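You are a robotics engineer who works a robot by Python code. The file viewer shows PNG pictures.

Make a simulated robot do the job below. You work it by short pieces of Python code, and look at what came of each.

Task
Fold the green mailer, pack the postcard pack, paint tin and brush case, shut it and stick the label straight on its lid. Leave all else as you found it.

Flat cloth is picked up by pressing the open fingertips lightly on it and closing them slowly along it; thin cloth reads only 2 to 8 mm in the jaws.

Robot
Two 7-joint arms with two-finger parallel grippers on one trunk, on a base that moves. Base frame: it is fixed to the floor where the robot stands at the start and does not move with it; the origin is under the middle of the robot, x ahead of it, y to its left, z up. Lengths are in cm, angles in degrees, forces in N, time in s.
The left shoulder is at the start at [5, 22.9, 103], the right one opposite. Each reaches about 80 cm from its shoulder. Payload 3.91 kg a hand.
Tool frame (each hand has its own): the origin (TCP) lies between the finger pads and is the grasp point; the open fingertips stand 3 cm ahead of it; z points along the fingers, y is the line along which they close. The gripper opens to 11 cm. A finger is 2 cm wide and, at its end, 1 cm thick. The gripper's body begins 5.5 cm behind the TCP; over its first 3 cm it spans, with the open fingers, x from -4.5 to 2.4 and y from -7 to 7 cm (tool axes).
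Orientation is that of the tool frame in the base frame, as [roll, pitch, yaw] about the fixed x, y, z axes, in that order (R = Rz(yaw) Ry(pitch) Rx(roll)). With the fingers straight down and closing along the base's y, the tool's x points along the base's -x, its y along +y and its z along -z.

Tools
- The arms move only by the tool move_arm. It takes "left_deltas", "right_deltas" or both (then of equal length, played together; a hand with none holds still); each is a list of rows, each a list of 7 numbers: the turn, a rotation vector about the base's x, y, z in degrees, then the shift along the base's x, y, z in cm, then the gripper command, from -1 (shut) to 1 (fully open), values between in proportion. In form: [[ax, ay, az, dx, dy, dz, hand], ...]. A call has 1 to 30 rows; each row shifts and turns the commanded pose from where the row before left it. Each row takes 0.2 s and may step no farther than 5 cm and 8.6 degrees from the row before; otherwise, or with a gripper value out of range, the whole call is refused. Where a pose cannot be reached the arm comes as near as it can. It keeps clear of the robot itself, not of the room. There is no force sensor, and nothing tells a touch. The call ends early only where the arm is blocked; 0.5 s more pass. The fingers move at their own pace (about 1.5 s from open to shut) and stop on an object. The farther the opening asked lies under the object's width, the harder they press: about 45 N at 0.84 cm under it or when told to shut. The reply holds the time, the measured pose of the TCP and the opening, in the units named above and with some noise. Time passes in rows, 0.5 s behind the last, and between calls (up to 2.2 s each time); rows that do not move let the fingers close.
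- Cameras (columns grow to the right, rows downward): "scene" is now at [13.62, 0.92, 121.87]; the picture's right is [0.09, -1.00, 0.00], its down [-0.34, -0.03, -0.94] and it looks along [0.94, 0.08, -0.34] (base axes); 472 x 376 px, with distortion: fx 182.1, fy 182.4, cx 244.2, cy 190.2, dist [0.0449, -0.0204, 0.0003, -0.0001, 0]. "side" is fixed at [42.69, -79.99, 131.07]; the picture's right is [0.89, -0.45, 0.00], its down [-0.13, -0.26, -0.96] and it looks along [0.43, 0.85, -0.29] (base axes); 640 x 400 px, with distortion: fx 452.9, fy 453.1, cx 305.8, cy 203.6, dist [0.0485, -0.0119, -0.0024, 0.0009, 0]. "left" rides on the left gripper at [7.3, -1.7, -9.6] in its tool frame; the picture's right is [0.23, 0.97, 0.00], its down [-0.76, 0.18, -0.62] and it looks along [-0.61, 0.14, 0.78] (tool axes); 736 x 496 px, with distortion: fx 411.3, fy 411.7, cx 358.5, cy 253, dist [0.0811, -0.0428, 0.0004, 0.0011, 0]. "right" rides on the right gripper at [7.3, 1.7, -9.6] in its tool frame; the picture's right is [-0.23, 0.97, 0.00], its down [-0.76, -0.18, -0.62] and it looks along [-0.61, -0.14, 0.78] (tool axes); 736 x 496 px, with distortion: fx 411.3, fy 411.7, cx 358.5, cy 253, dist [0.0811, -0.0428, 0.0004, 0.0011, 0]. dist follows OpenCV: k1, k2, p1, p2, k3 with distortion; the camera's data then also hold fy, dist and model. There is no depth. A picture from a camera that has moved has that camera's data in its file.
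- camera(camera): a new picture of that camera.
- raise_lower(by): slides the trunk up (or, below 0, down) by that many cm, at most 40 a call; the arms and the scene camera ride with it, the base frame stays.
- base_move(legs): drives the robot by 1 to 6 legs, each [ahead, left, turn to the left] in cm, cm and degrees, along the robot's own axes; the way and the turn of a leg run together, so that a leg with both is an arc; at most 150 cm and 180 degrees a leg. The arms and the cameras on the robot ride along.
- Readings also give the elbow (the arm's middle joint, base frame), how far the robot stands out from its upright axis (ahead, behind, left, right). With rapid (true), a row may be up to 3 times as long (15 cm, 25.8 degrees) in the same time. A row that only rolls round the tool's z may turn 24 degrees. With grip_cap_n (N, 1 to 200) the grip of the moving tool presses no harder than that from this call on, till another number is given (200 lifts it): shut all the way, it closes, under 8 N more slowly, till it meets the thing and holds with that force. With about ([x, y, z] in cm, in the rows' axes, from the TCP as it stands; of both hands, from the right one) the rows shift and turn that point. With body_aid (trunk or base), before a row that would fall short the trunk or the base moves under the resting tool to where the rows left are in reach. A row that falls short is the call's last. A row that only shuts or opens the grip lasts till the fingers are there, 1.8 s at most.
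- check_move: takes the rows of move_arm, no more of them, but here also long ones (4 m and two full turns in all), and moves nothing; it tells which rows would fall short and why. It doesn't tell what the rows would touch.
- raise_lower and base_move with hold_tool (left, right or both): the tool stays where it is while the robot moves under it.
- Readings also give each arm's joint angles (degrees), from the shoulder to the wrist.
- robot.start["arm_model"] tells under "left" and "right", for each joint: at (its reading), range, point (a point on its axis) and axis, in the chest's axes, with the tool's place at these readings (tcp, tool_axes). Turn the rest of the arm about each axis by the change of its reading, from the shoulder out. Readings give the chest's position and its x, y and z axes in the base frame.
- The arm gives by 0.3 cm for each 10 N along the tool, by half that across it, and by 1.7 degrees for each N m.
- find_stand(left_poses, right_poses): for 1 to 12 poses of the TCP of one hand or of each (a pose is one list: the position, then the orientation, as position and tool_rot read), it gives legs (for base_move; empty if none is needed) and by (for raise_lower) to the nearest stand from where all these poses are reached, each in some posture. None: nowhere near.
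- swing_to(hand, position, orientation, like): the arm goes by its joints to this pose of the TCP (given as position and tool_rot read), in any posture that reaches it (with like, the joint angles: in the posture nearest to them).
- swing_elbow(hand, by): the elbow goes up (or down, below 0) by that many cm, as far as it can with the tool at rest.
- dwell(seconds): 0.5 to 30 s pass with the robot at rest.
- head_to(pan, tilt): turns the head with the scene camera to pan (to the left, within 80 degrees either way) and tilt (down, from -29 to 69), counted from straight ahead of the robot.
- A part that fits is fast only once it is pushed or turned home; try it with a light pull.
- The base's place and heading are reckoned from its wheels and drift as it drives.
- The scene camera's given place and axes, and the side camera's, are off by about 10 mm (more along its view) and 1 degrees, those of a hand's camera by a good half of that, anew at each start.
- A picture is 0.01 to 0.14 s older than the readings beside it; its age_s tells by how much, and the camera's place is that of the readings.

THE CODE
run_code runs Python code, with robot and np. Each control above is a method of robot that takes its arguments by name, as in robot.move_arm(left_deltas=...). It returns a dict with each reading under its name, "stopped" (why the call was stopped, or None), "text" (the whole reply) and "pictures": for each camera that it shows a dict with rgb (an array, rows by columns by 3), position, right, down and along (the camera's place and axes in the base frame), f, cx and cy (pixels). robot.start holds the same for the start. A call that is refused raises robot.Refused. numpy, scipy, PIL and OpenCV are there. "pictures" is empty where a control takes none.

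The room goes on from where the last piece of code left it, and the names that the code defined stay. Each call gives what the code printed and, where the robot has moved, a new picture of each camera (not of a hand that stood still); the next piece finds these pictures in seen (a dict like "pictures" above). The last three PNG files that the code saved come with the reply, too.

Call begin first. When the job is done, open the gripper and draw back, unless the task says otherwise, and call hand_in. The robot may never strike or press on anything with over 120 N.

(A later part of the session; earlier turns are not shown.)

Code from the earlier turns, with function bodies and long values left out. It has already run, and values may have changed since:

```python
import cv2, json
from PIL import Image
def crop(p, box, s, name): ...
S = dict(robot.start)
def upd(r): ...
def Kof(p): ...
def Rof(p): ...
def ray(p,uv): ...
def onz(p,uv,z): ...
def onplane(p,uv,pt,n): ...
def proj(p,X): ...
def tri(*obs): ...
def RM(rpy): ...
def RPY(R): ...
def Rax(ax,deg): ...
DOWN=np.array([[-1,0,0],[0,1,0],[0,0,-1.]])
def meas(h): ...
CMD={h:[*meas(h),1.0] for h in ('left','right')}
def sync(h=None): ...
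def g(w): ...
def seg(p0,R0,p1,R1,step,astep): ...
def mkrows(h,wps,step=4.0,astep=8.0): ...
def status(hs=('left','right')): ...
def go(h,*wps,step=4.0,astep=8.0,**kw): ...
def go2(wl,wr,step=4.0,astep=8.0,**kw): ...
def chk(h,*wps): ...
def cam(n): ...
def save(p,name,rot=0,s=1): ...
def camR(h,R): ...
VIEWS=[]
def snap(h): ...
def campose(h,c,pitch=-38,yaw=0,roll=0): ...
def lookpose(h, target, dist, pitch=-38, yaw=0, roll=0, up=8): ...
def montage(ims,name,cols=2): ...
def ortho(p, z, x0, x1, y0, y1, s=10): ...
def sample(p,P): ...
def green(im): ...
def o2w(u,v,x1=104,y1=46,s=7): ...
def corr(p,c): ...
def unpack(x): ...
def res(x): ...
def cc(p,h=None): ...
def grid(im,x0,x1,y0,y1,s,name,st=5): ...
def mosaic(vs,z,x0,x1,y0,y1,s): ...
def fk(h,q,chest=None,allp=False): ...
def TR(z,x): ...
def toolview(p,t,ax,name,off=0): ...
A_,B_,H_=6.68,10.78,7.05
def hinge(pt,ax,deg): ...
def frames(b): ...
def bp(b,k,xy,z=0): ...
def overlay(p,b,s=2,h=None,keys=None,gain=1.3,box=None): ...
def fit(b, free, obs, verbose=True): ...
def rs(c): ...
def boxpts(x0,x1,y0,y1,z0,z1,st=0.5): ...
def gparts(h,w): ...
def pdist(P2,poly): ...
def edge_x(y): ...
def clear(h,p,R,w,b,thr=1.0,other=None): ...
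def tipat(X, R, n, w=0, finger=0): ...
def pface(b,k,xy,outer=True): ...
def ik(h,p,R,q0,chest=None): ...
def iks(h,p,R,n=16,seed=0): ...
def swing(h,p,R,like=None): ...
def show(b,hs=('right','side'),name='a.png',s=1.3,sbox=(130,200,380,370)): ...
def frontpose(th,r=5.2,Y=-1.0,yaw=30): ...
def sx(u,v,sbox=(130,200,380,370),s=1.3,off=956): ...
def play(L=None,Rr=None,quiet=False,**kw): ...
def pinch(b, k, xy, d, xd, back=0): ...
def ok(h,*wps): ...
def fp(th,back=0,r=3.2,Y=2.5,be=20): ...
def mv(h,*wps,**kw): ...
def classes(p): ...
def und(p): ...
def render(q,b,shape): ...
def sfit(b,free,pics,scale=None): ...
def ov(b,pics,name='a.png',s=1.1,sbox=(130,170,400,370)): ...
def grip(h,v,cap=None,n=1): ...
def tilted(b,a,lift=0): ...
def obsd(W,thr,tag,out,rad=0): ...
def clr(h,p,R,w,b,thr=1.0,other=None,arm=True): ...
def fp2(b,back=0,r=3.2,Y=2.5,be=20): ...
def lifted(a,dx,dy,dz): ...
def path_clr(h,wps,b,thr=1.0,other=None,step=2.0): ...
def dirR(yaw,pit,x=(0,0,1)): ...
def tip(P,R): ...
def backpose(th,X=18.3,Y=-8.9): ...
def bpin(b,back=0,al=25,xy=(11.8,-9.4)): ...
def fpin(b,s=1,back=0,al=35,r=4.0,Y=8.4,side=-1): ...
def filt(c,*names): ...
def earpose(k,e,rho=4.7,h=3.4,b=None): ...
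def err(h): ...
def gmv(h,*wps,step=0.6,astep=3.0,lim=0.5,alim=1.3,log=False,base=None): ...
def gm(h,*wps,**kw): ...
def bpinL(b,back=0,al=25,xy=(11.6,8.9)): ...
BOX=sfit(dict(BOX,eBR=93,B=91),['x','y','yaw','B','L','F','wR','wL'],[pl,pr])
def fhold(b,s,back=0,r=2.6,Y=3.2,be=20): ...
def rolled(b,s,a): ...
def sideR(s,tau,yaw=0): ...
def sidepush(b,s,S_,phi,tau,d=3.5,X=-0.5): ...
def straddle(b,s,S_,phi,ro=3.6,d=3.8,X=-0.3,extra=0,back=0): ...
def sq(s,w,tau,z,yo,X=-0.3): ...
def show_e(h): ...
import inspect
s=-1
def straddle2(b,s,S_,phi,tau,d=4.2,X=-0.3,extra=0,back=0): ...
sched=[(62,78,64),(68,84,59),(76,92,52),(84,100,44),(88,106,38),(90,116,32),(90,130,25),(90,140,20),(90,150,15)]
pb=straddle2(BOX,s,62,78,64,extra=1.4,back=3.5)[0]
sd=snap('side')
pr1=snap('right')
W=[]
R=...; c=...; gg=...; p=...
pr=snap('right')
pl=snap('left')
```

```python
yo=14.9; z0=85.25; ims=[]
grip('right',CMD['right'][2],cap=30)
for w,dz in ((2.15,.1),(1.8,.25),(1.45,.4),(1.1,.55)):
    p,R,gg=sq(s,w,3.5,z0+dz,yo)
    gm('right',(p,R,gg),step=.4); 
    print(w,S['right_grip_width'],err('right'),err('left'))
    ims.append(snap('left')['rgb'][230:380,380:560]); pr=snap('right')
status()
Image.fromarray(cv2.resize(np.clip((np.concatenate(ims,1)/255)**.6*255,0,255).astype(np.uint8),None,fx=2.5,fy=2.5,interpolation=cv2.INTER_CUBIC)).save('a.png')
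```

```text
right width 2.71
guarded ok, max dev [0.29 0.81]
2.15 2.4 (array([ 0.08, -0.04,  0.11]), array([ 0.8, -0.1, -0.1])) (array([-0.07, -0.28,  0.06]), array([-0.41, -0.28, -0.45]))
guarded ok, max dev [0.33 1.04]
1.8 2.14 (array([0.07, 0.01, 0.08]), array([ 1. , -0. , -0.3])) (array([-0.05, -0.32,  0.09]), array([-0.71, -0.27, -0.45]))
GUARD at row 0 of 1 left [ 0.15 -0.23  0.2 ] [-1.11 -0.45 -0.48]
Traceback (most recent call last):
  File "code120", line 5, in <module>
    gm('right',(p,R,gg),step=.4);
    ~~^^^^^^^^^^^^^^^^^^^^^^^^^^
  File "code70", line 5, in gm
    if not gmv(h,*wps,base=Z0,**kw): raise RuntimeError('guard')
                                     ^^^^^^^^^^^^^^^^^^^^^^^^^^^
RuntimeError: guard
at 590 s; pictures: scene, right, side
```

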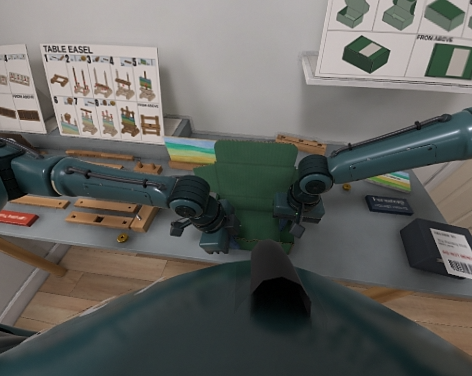

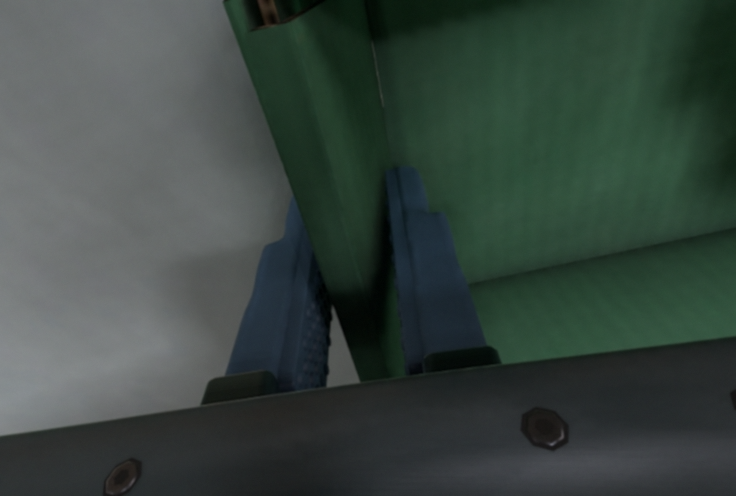

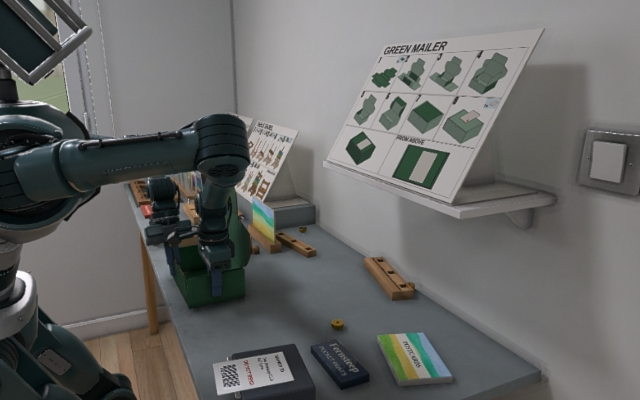

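```python
status()
grip('left',g(1.6),cap=45)
status()
pl=snap('left'); pr=snap('right')
def zl(p,box=(380,230,560,380),f=4): 
    im=p['rgb'][box[1]:box[3],box[0]:box[2]]; return cv2.resize(np.clip((im/255)**.6*255,0,255).astype(np.uint8),None,fx=f,fy=f,interpolation=cv2.INTER_CUBIC)
Image.fromarray(np.concatenate([zl(pl),zl(pr,(260,0,440,150))],1)).save('a.png')
```

```text
left pos [61.49 30.01 85.89] rpy [177.9  21.1  88.7] w 0.23 err [ 0.15 -0.23  0.2 ] [-1.11 -0.45 -0.48] J [73.8, 40.6, -100.9, 126.6, 65.7, -59.5, -1.5] elb [58.59, 66.22, 109.23]
right pos [67.76 15.5  85.72] rpy [175.9   0.1 179.7] w 1.93 err [0.01 0.06 0.07] [ 0.6 -0.1 -0.2] J [101.6, 26.5, -126.9, 113.1, 87.9, -52.8, 84.2] elb [62.97, -10.42, 121.19]
left width 1.64
left pos [61.33 30.17 85.93] rpy [178.   20.1  89.3] w 1.64 err [-0.01 -0.07  0.24] [-0.11 -0.38  0.08] J [74.0, 40.5, -101.1, 126.8, 65.6, -60.5, -0.8] elb [58.46, 66.23, 109.21]
right pos [67.82 15.24 85.77] rpy [176.5   0.  179.9] w 1.81 err [ 0.07 -0.2   0.12] [-0.  0. -0.] J [101.7, 26.4, -127.0, 112.9, 88.2, -53.4, 83.7] elb [62.99, -10.79, 120.92]
at 591 s; pictures: scene, left, side, a.png
```

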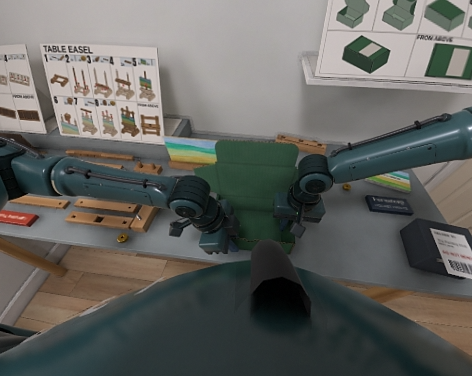

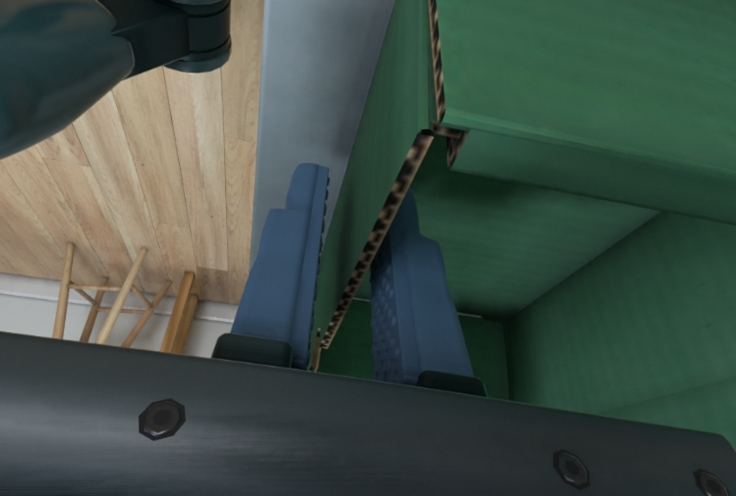

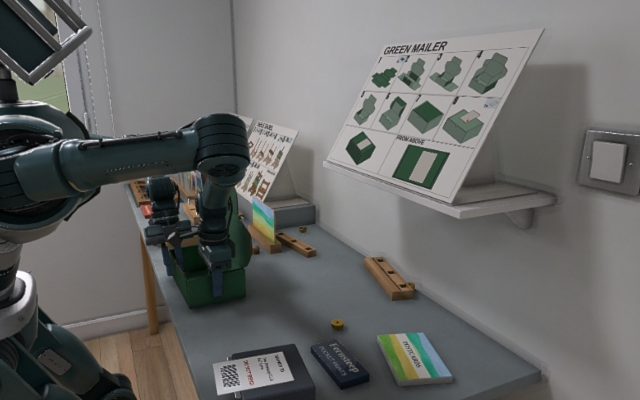

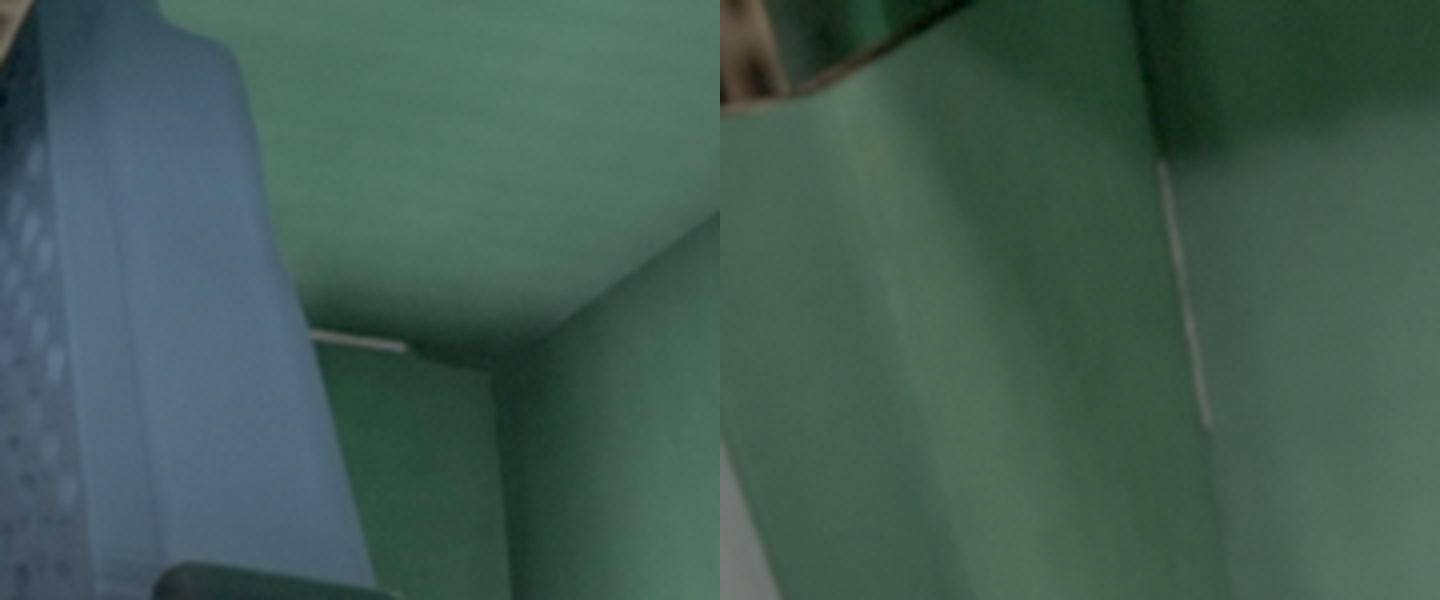

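```python
ims=[]
for w,dz in ((1.1,.55),(0.7,.6)):
    p,R,gg=sq(s,w,2.5,z0+dz,yo)
    gm('right',(p,R,gg),step=.4); grip('right',gg)
    print(w,S['right_grip_width'],err('right'),err('left'))
    ims.append(zl(snap('left'),f=3.5))
grip('right',-1,cap=35); ims.append(zl(snap('left'),f=3.5))
status()
Image.fromarray(np.concatenate(ims,1)).save('a.png')
```

```text
guarded ok, max dev [0.26 0.36]
right width 1.77
1.1 1.77 (array([ 0.12, -0.2 ,  0.  ]), array([ 0.3, -0. , -0.2])) (array([-0.01, -0.08,  0.24]), array([-0.01, -0.29, -0.05]))
guarded ok, max dev [0.26 0.36]
right width 1.74
0.7 1.74 (array([ 0.03, -0.2 ,  0.08]), array([ 0.3, -0. , -0.1])) (array([-0.01, -0.08,  0.24]), array([-0.01, -0.29, -0.05]))
right width 1.16
left pos [61.34 30.16 85.93] rpy [178.1  20.   89.2] w 1.64 err [ 0.   -0.08  0.24] [-0.01 -0.29 -0.05] J [74.0, 40.4, -101.1, 126.7, 65.6, -60.5, -0.7] elb [58.46, 66.23, 109.21]
right pos [67.89 14.9  85.72] rpy [177.4   0.1 179.7] w 1.16 err [ 0.14 -0.22 -0.13] [ 0.1 -0.1 -0.2] J [102.0, 26.4, -127.2, 112.9, 88.3, -54.1, 83.8] elb [63.38, -10.67, 121.32]
at 594 s; pictures: scene, right, side, a.png
```

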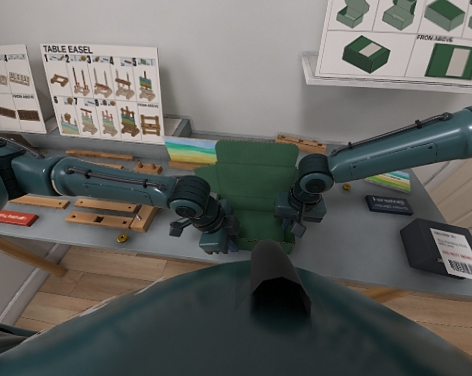

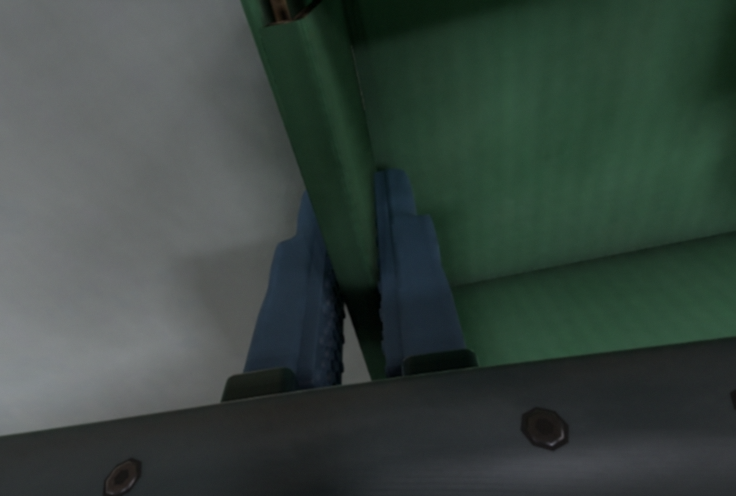

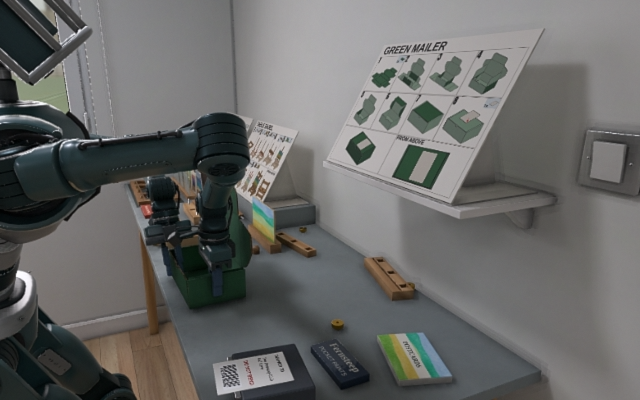

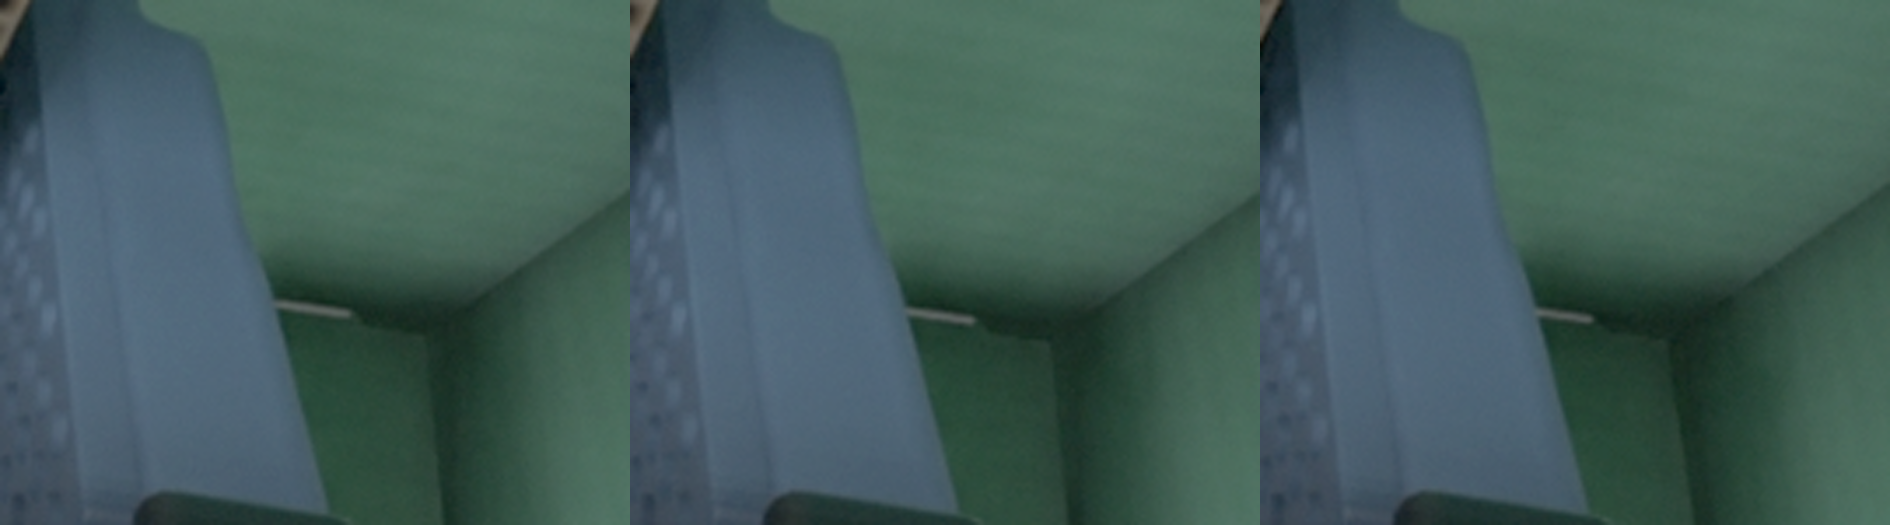

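```python
ims=[]
grip('right',-1,cap=35,n=3); ims.append(zl(snap('left'),f=3.5))
grip('right',-1,cap=42,n=3); ims.append(zl(snap('left'),f=3.5))
status()
Image.fromarray(np.concatenate(ims,1)).save('a.png')
```

```text
right width 1.12
right width 0.86
left pos [61.34 30.16 85.93] rpy [178.1  20.   89.2] w 1.64 err [ 0.   -0.08  0.24] [-0.01 -0.29 -0.05] J [74.0, 40.4, -101.1, 126.7, 65.6, -60.5, -0.7] elb [58.46, 66.23, 109.21]
right pos [67.9  14.9  85.76] rpy [177.8   0.4 179.8] w 0.86 err [ 0.15 -0.22 -0.09] [-0.3 -0.4 -0.1] J [102.2, 26.0, -127.3, 113.2, 87.7, -54.4, 84.7] elb [63.26, -10.24, 121.34]
at 595 s; pictures: scene, right, side, a.png
```

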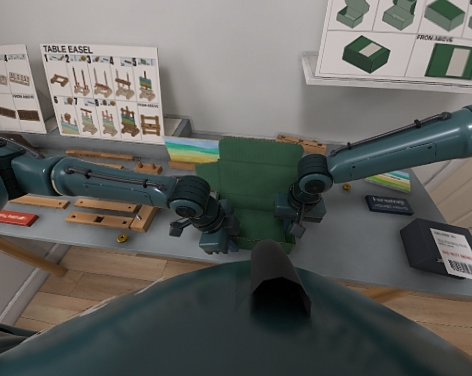

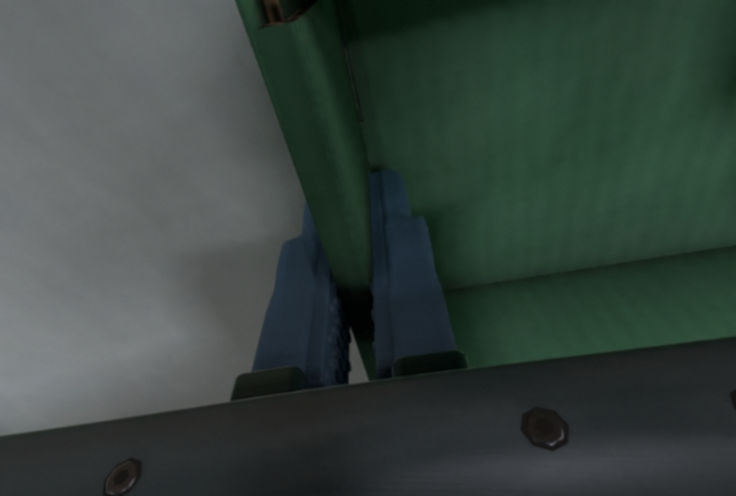

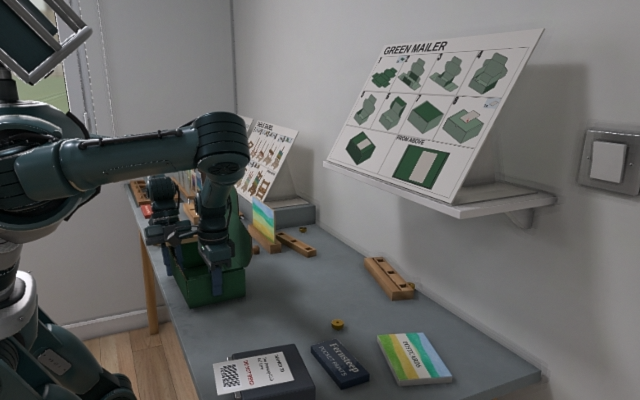

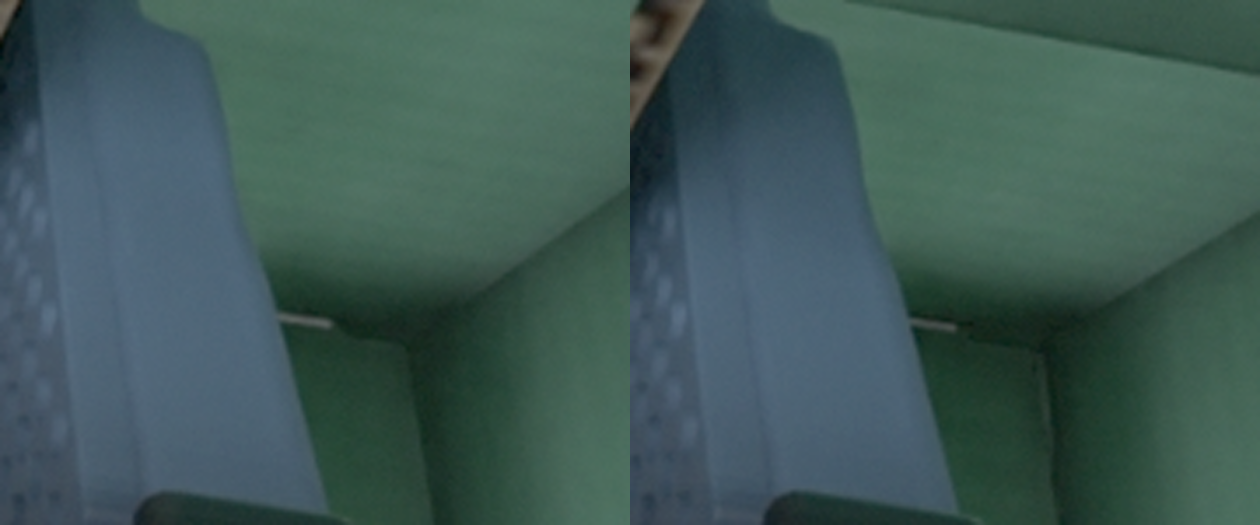

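```python
p,R,_=sq(s,.85,0,z0+.05,yo-.1)
gm('right',(p,R),step=.25)
status()
grip('right',-1,cap=6,n=3); grip('right',-1,cap=2.5,n=3)
a=zl(snap('left'),f=3.5)
grip('right',g(1.3),cap=10,n=2); b_=zl(snap('left'),f=3.5)
grip('right',g(2.5),n=2); c_=zl(snap('left'),f=3.5)
status()
Image.fromarray(np.concatenate([a,b_,c_],1)).save('a.png')
```

```text
guarded ok, max dev [0.39 0.35]
left pos [61.31 30.14 85.92] rpy [178.1  20.   89.2] w 1.64 err [-0.03 -0.1   0.23] [-0.01 -0.29 -0.05] J [74.0, 40.4, -101.1, 126.8, 65.6, -60.5, -0.7] elb [58.46, 66.23, 109.21]
right pos [68.03 15.08 85.51] rpy [-179.9    0.   179.9] w 0.86 err [ 0.28 -0.15  0.21] [-0.1  0.  -0. ] J [101.3, 24.5, -126.6, 111.6, 88.3, -56.8, 84.7] elb [63.62, -9.66, 121.13]
right width 0.92
right width 0.93
right width 1.32
right width 2.55
left pos [61.34 30.16 85.93] rpy [178.1  20.   89.2] w 1.64 err [ 0.   -0.08  0.24] [-0.01 -0.29 -0.05] J [74.1, 40.5, -101.1, 126.8, 65.6, -60.6, -0.7] elb [58.46, 66.23, 109.21]
right pos [67.93 15.03 85.22] rpy [-179.8    0.   179.9] w 2.55 err [ 0.18 -0.2  -0.08] [-0.2  0.  -0. ] J [101.1, 24.5, -126.8, 111.6, 87.9, -56.6, 84.8] elb [63.41, -9.68, 120.84]
at 600 s; pictures: scene, right, side, a.png
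```

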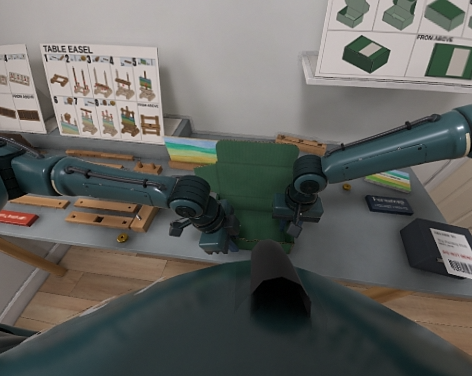

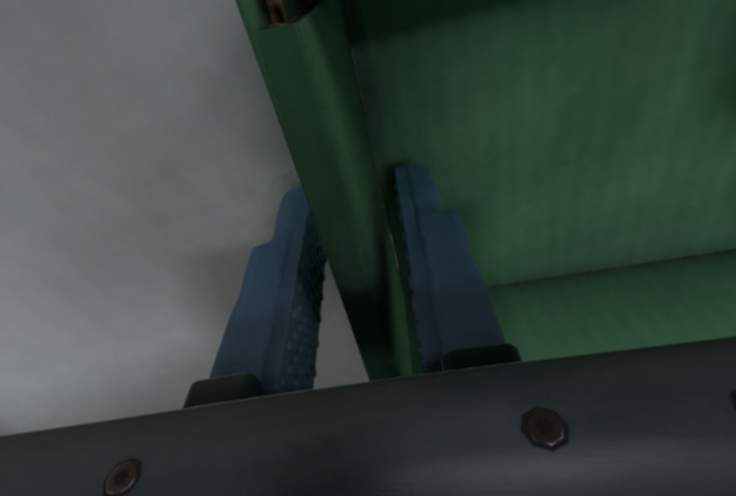

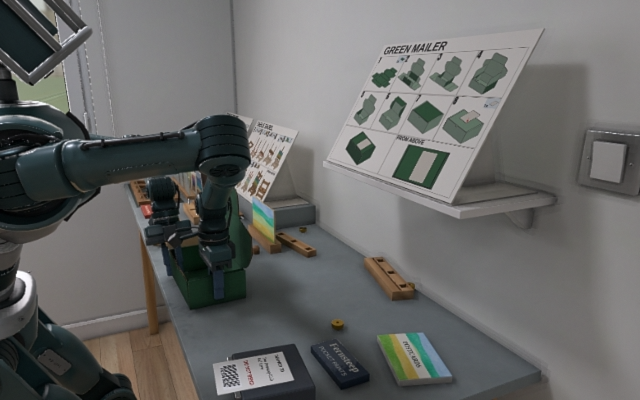

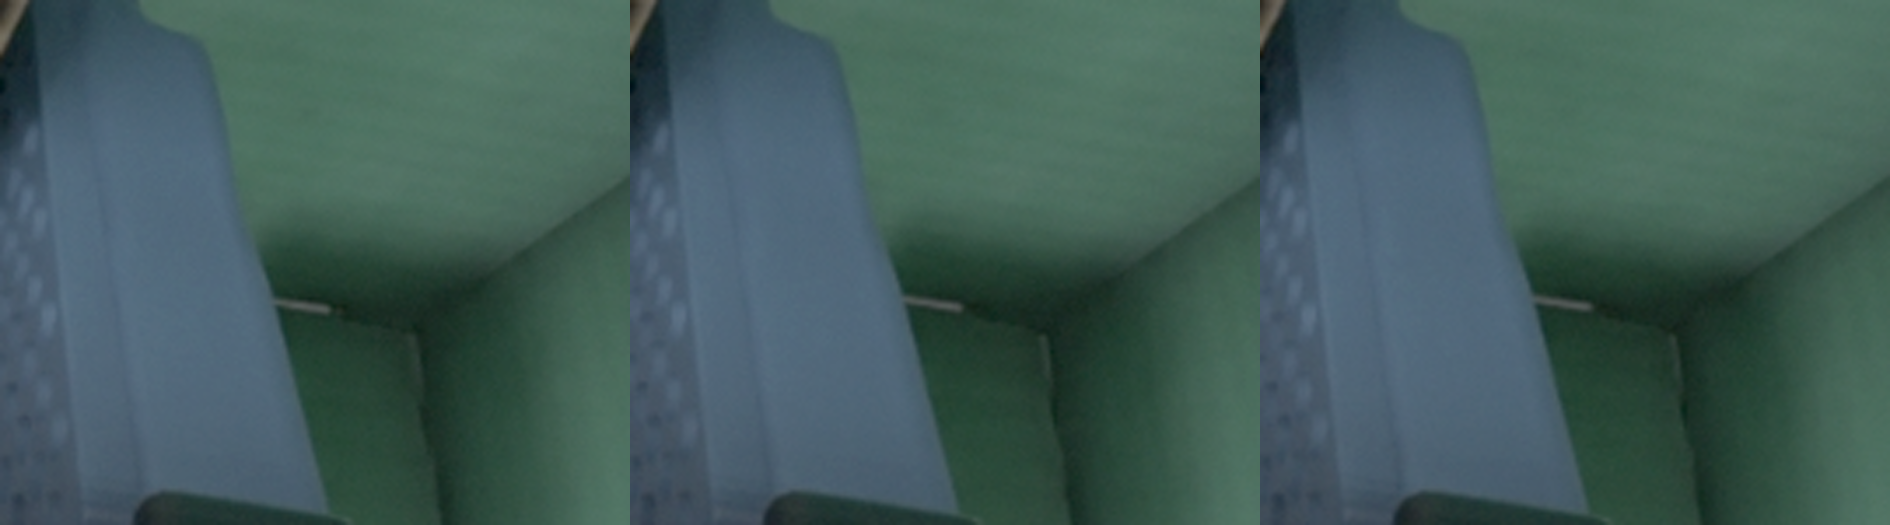

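```python
p,R,gg=CMD['right']
gm('right',(p+[0,0,3],R),step=1.0); mv('right',(p+[-1,-1,10],R),(p+[-4,-6,16],R))
p,R,gg=CMD['left']
gm('left',(p-R[:,2]*4,R,g(2.5)),step=1.0); mv('left',(p-R[:,2]*8.5,R,g(6)))
status()
pl=snap('left'); pr=snap('right'); sd=snap('side')
BOX.update(SR=90,tR=90,iR=90,eFR=90,eBR=90)
b=sfit(BOX,['x','y','yaw','L','B','wR'],[pl,pr,sd])
ov(b,[pl,pr])
```

```text
guarded ok, max dev [0.26 0.29]
right pos [ 63.91   9.21 101.28] rpy [-179.9    0.1  179.9] w 2.55 err [ 0.16 -0.02 -0.02] [-0.1 -0.1 -0. ] J [121.9, 43.8, -117.3, 128.4, 105.6, -73.3, 77.3] elb [55.8, -18.56, 128.14]
guarded ok, max dev [0.22 0.34]
left pos [61.11 33.16 93.9 ] rpy [178.1  19.9  89.1] w 6.04 err [-0.02  0.01  0.23] [ 0.09 -0.29 -0.15] J [82.7, 48.5, -94.1, 134.3, 79.5, -66.5, -4.3] elb [56.35, 69.58, 113.67]
left pos [61.11 33.16 93.9 ] rpy [178.1  19.9  89.1] w 6.04 err [-0.02  0.01  0.23] [ 0.09 -0.29 -0.15] J [82.7, 48.5, -94.1, 134.3, 79.5, -66.5, -4.3] elb [56.35, 69.58, 113.67]
right pos [ 63.94   9.21 101.23] rpy [-179.8    0.   179.9] w 2.55 err [ 0.19 -0.02 -0.07] [-0.2  0.  -0. ] J [121.8, 43.7, -117.3, 128.3, 105.6, -73.3, 77.3] elb [55.68, -18.43, 128.54]
{'x': 68.54, 'y': 25.63, 'yaw': 0.06, 'L': 2.33, 'B': 91.72, 'wR': -0.52} cost 7.1
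at 606 s; pictures: scene, right, left, side, a.png
```

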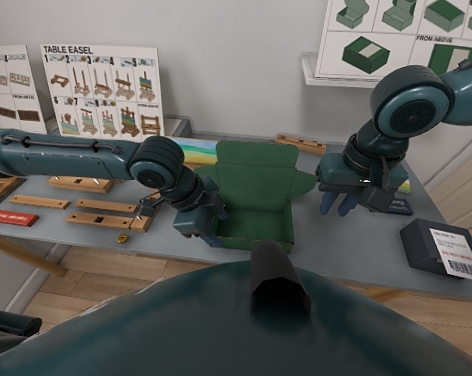

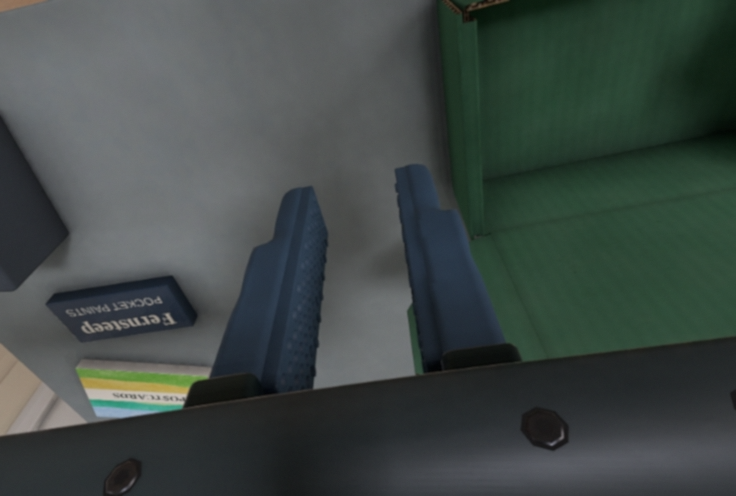

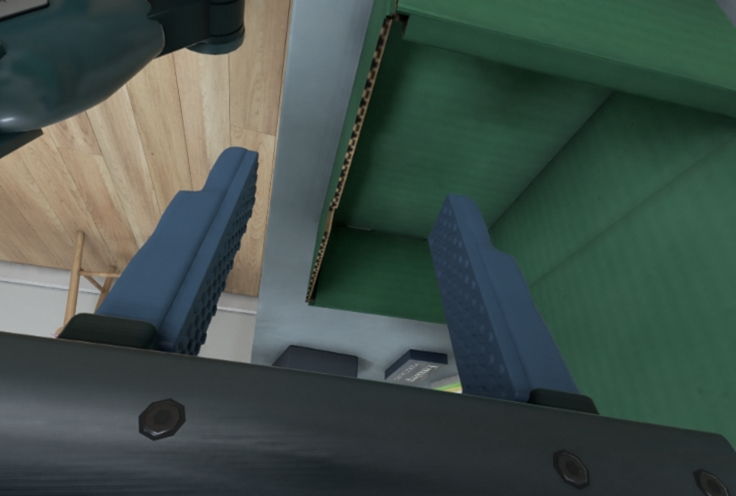

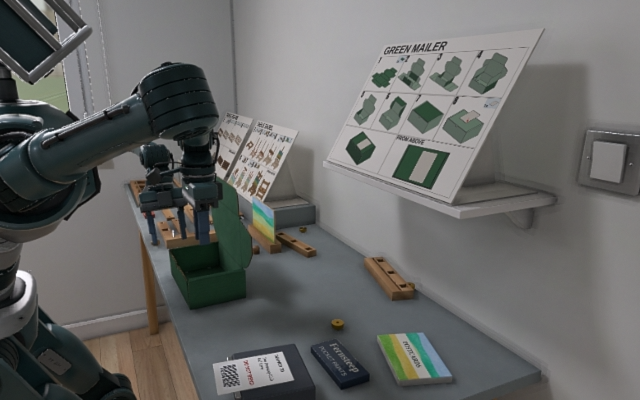

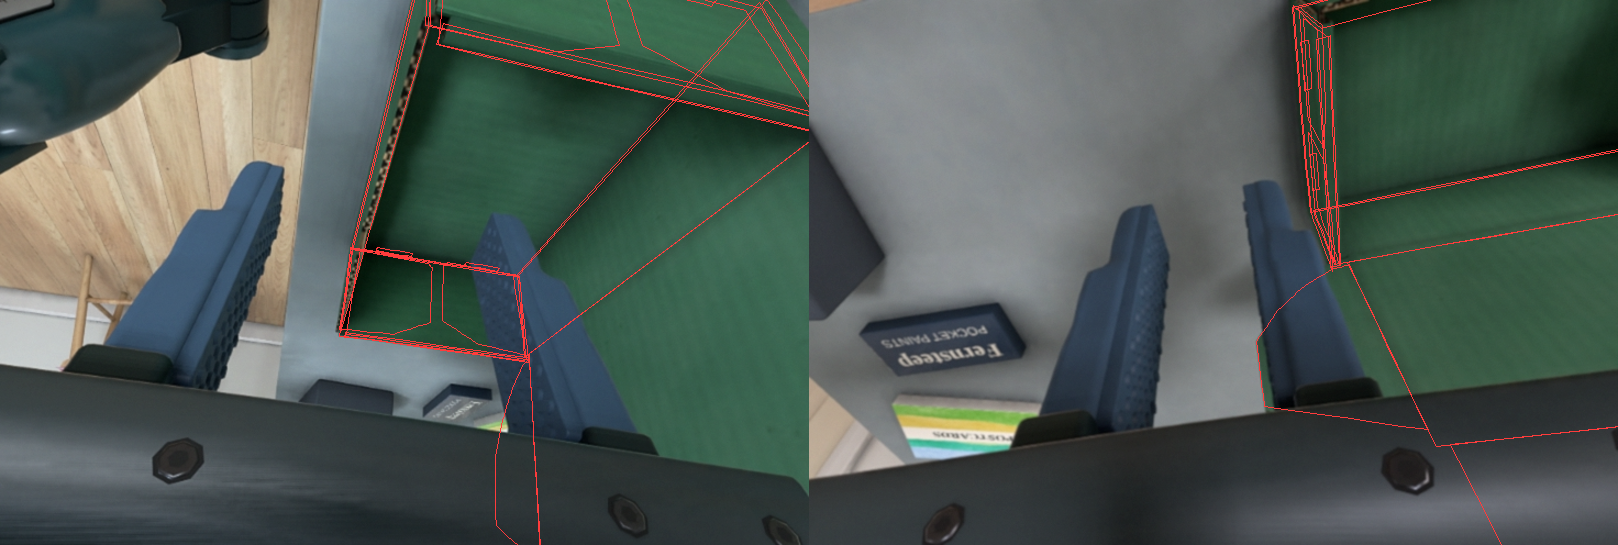

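```python
BOX.update(b)
def tabview(s,a=33):
    a=np.radians(a); R=TR([0,-s*np.sin(a),-np.cos(a)],[0,s,0]); return np.array([BOX['x']-1.2,BOX['y']-s*4.2,89.3]),R
mv('right',([62,-1,102],DOWN,g(3)))
p,R=tabview(1); W=[([65,27,95],R,g(3)),(p,R,g(3))]
path_clr('left',W,BOX,1.5)
mv('left',*W); plt_=snap('left')
mv('left',([65,27,95],R,g(3)),([62,42,100],fhold(BOX,1)[1],g(3)))
p,R=tabview(-1); W=[([62,5,101],TR([0,0,-1],[-1,-1,0]),g(3)),([64,15,99],TR([0,0,-1],[0,-1,0]),g(3)),([65,24,95],R,g(3)),(p,R,g(3))]
path_clr('right',W,BOX,1.5)
mv('right',*W); prt_=snap('right')
Image.fromarray(np.concatenate([zl(plt_,(180,30,580,200),4),zl(prt_,(160,30,560,200),4)],0)).save('a.png')
```

```text
right pos [ 62.19  -1.12 101.93] rpy [-180.     0.2 -179.8] w 3.02 err [ 0.19 -0.12 -0.07] [ 0.  -0.2  0.2] J [128.6, 68.2, -122.4, 134.0, 102.4, -83.6, 61.2] elb [46.23, -26.6, 124.18]
left {'body:L': (1.12, 1), 'body:T': (1.34, 1)}
left pos [67.67 21.47 89.19] rpy [180.  33.  90.] w 3.07 err [ 0.33  0.04 -0.11] [ 0. -0. -0.] J [74.4, 29.6, -94.0, 110.7, 78.5, -51.4, -9.9] elb [61.73, 61.09, 108.89]
left pos [ 62.14  42.02 100.07] rpy [178.1  20.1  89.6] w 3.07 err [0.14 0.02 0.07] [-0.11 -0.28  0.19] J [89.5, 68.0, -86.3, 135.7, 98.3, -73.1, -23.3] elb [47.9, 75.42, 116.18]
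right {'body:L': (1.12, 3), 'body:T': (1.34, 3)}
right pos [67.28 29.55 89.32] rpy [180.   33.1 -90. ] w 3.02 err [-0.06 -0.28  0.02] [0.1 0.  0. ] J [90.2, 23.1, -111.3, 109.3, 84.9, -36.9, -3.6] elb [64.25, -8.88, 115.5]
at 616 s; pictures: scene, right, left, side, a.png
```

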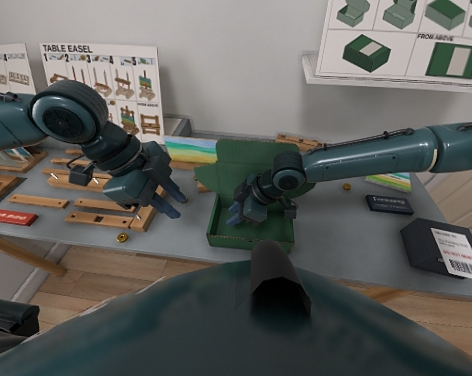

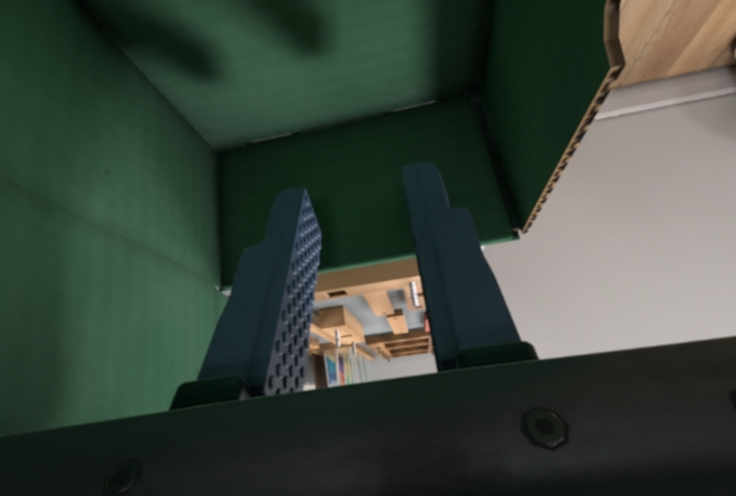

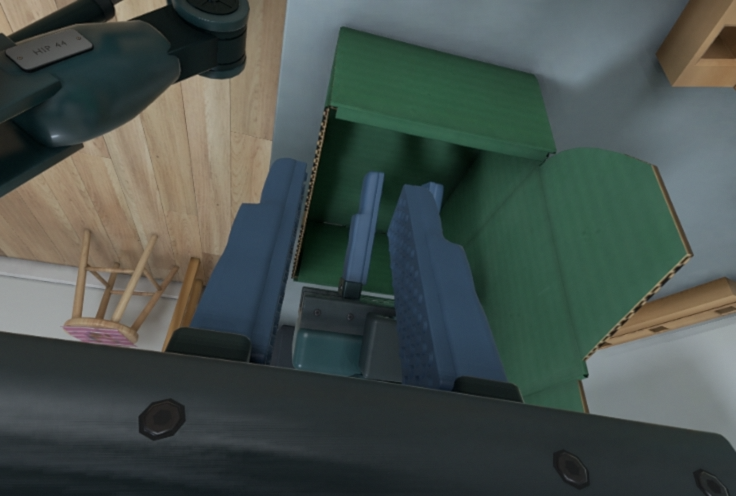

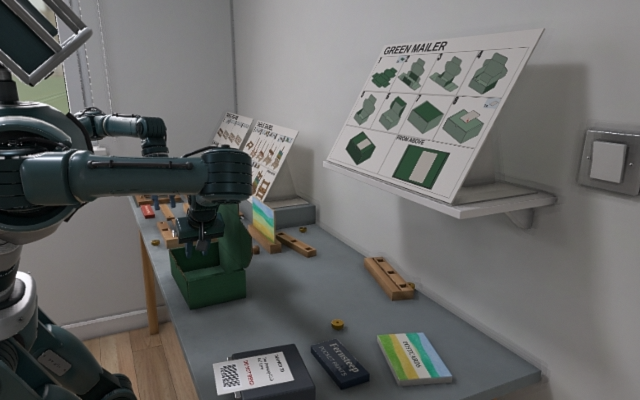

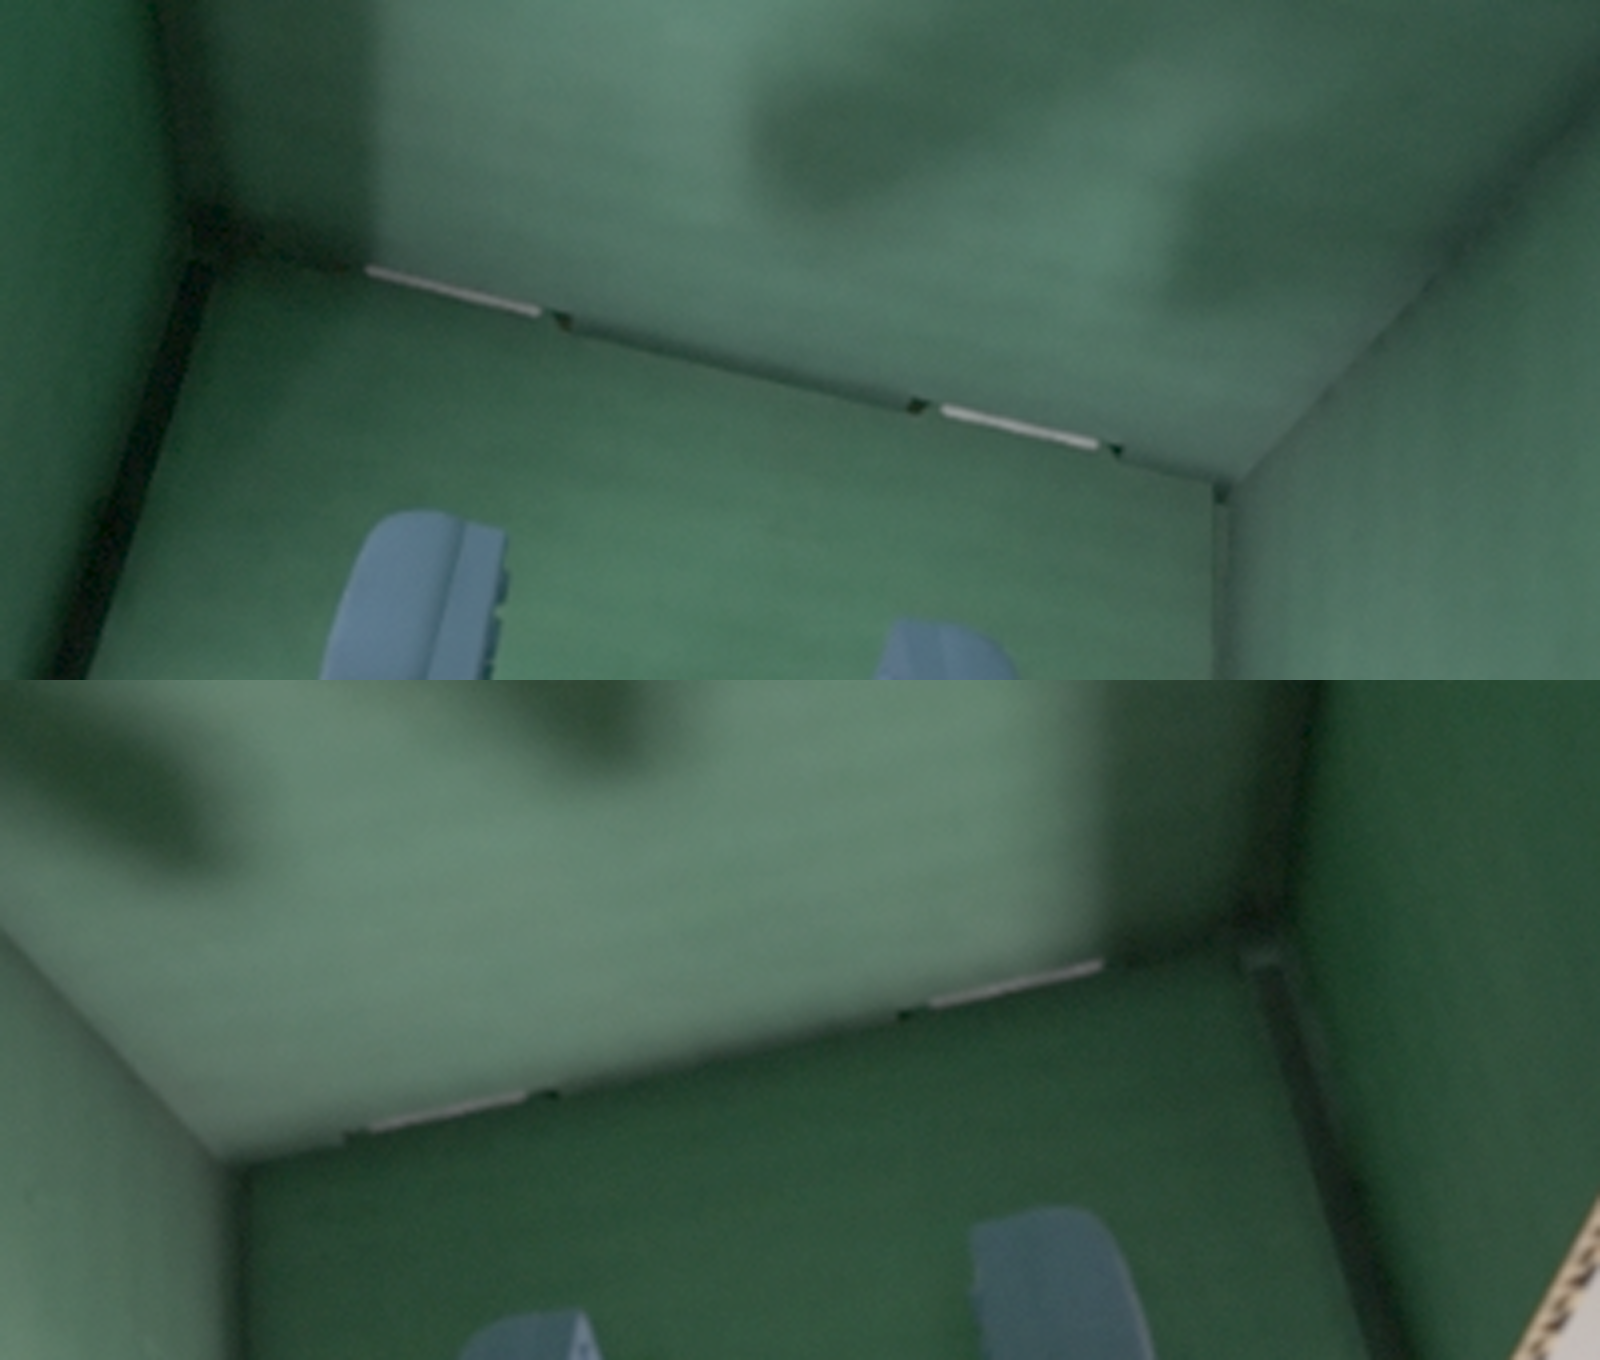

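```python
for i in range(153,len(VIEWS)):
    v=VIEWS[i]
    if v['h']=='right': print(i,np.round(v['position'],1),end=' | ')
rs=[v for v in VIEWS[153:] if v['h']=='right']
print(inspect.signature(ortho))
Image.fromarray(np.concatenate([zl(rs[2],(190,20,390,90),8),zl(rs[5],(400,20,600,140),8)[:,:1600]],0)).save('a.png')
Image.fromarray(np.concatenate([zl(rs[4],(400,40,500,200),6),zl(rs[6],(390,0,490,160),6)],1)).save('b.png')
```

```text
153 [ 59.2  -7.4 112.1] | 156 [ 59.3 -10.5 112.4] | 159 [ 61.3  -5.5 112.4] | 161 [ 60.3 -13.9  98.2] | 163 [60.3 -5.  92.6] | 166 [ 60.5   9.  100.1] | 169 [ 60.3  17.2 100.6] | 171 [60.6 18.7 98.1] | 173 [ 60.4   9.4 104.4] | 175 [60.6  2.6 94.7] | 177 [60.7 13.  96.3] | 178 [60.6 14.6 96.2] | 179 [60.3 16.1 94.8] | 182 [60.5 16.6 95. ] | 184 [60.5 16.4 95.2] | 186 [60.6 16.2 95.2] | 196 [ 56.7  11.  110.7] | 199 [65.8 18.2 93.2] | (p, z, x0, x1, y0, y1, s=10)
at 616 s; pictures: a.png, b.png
```

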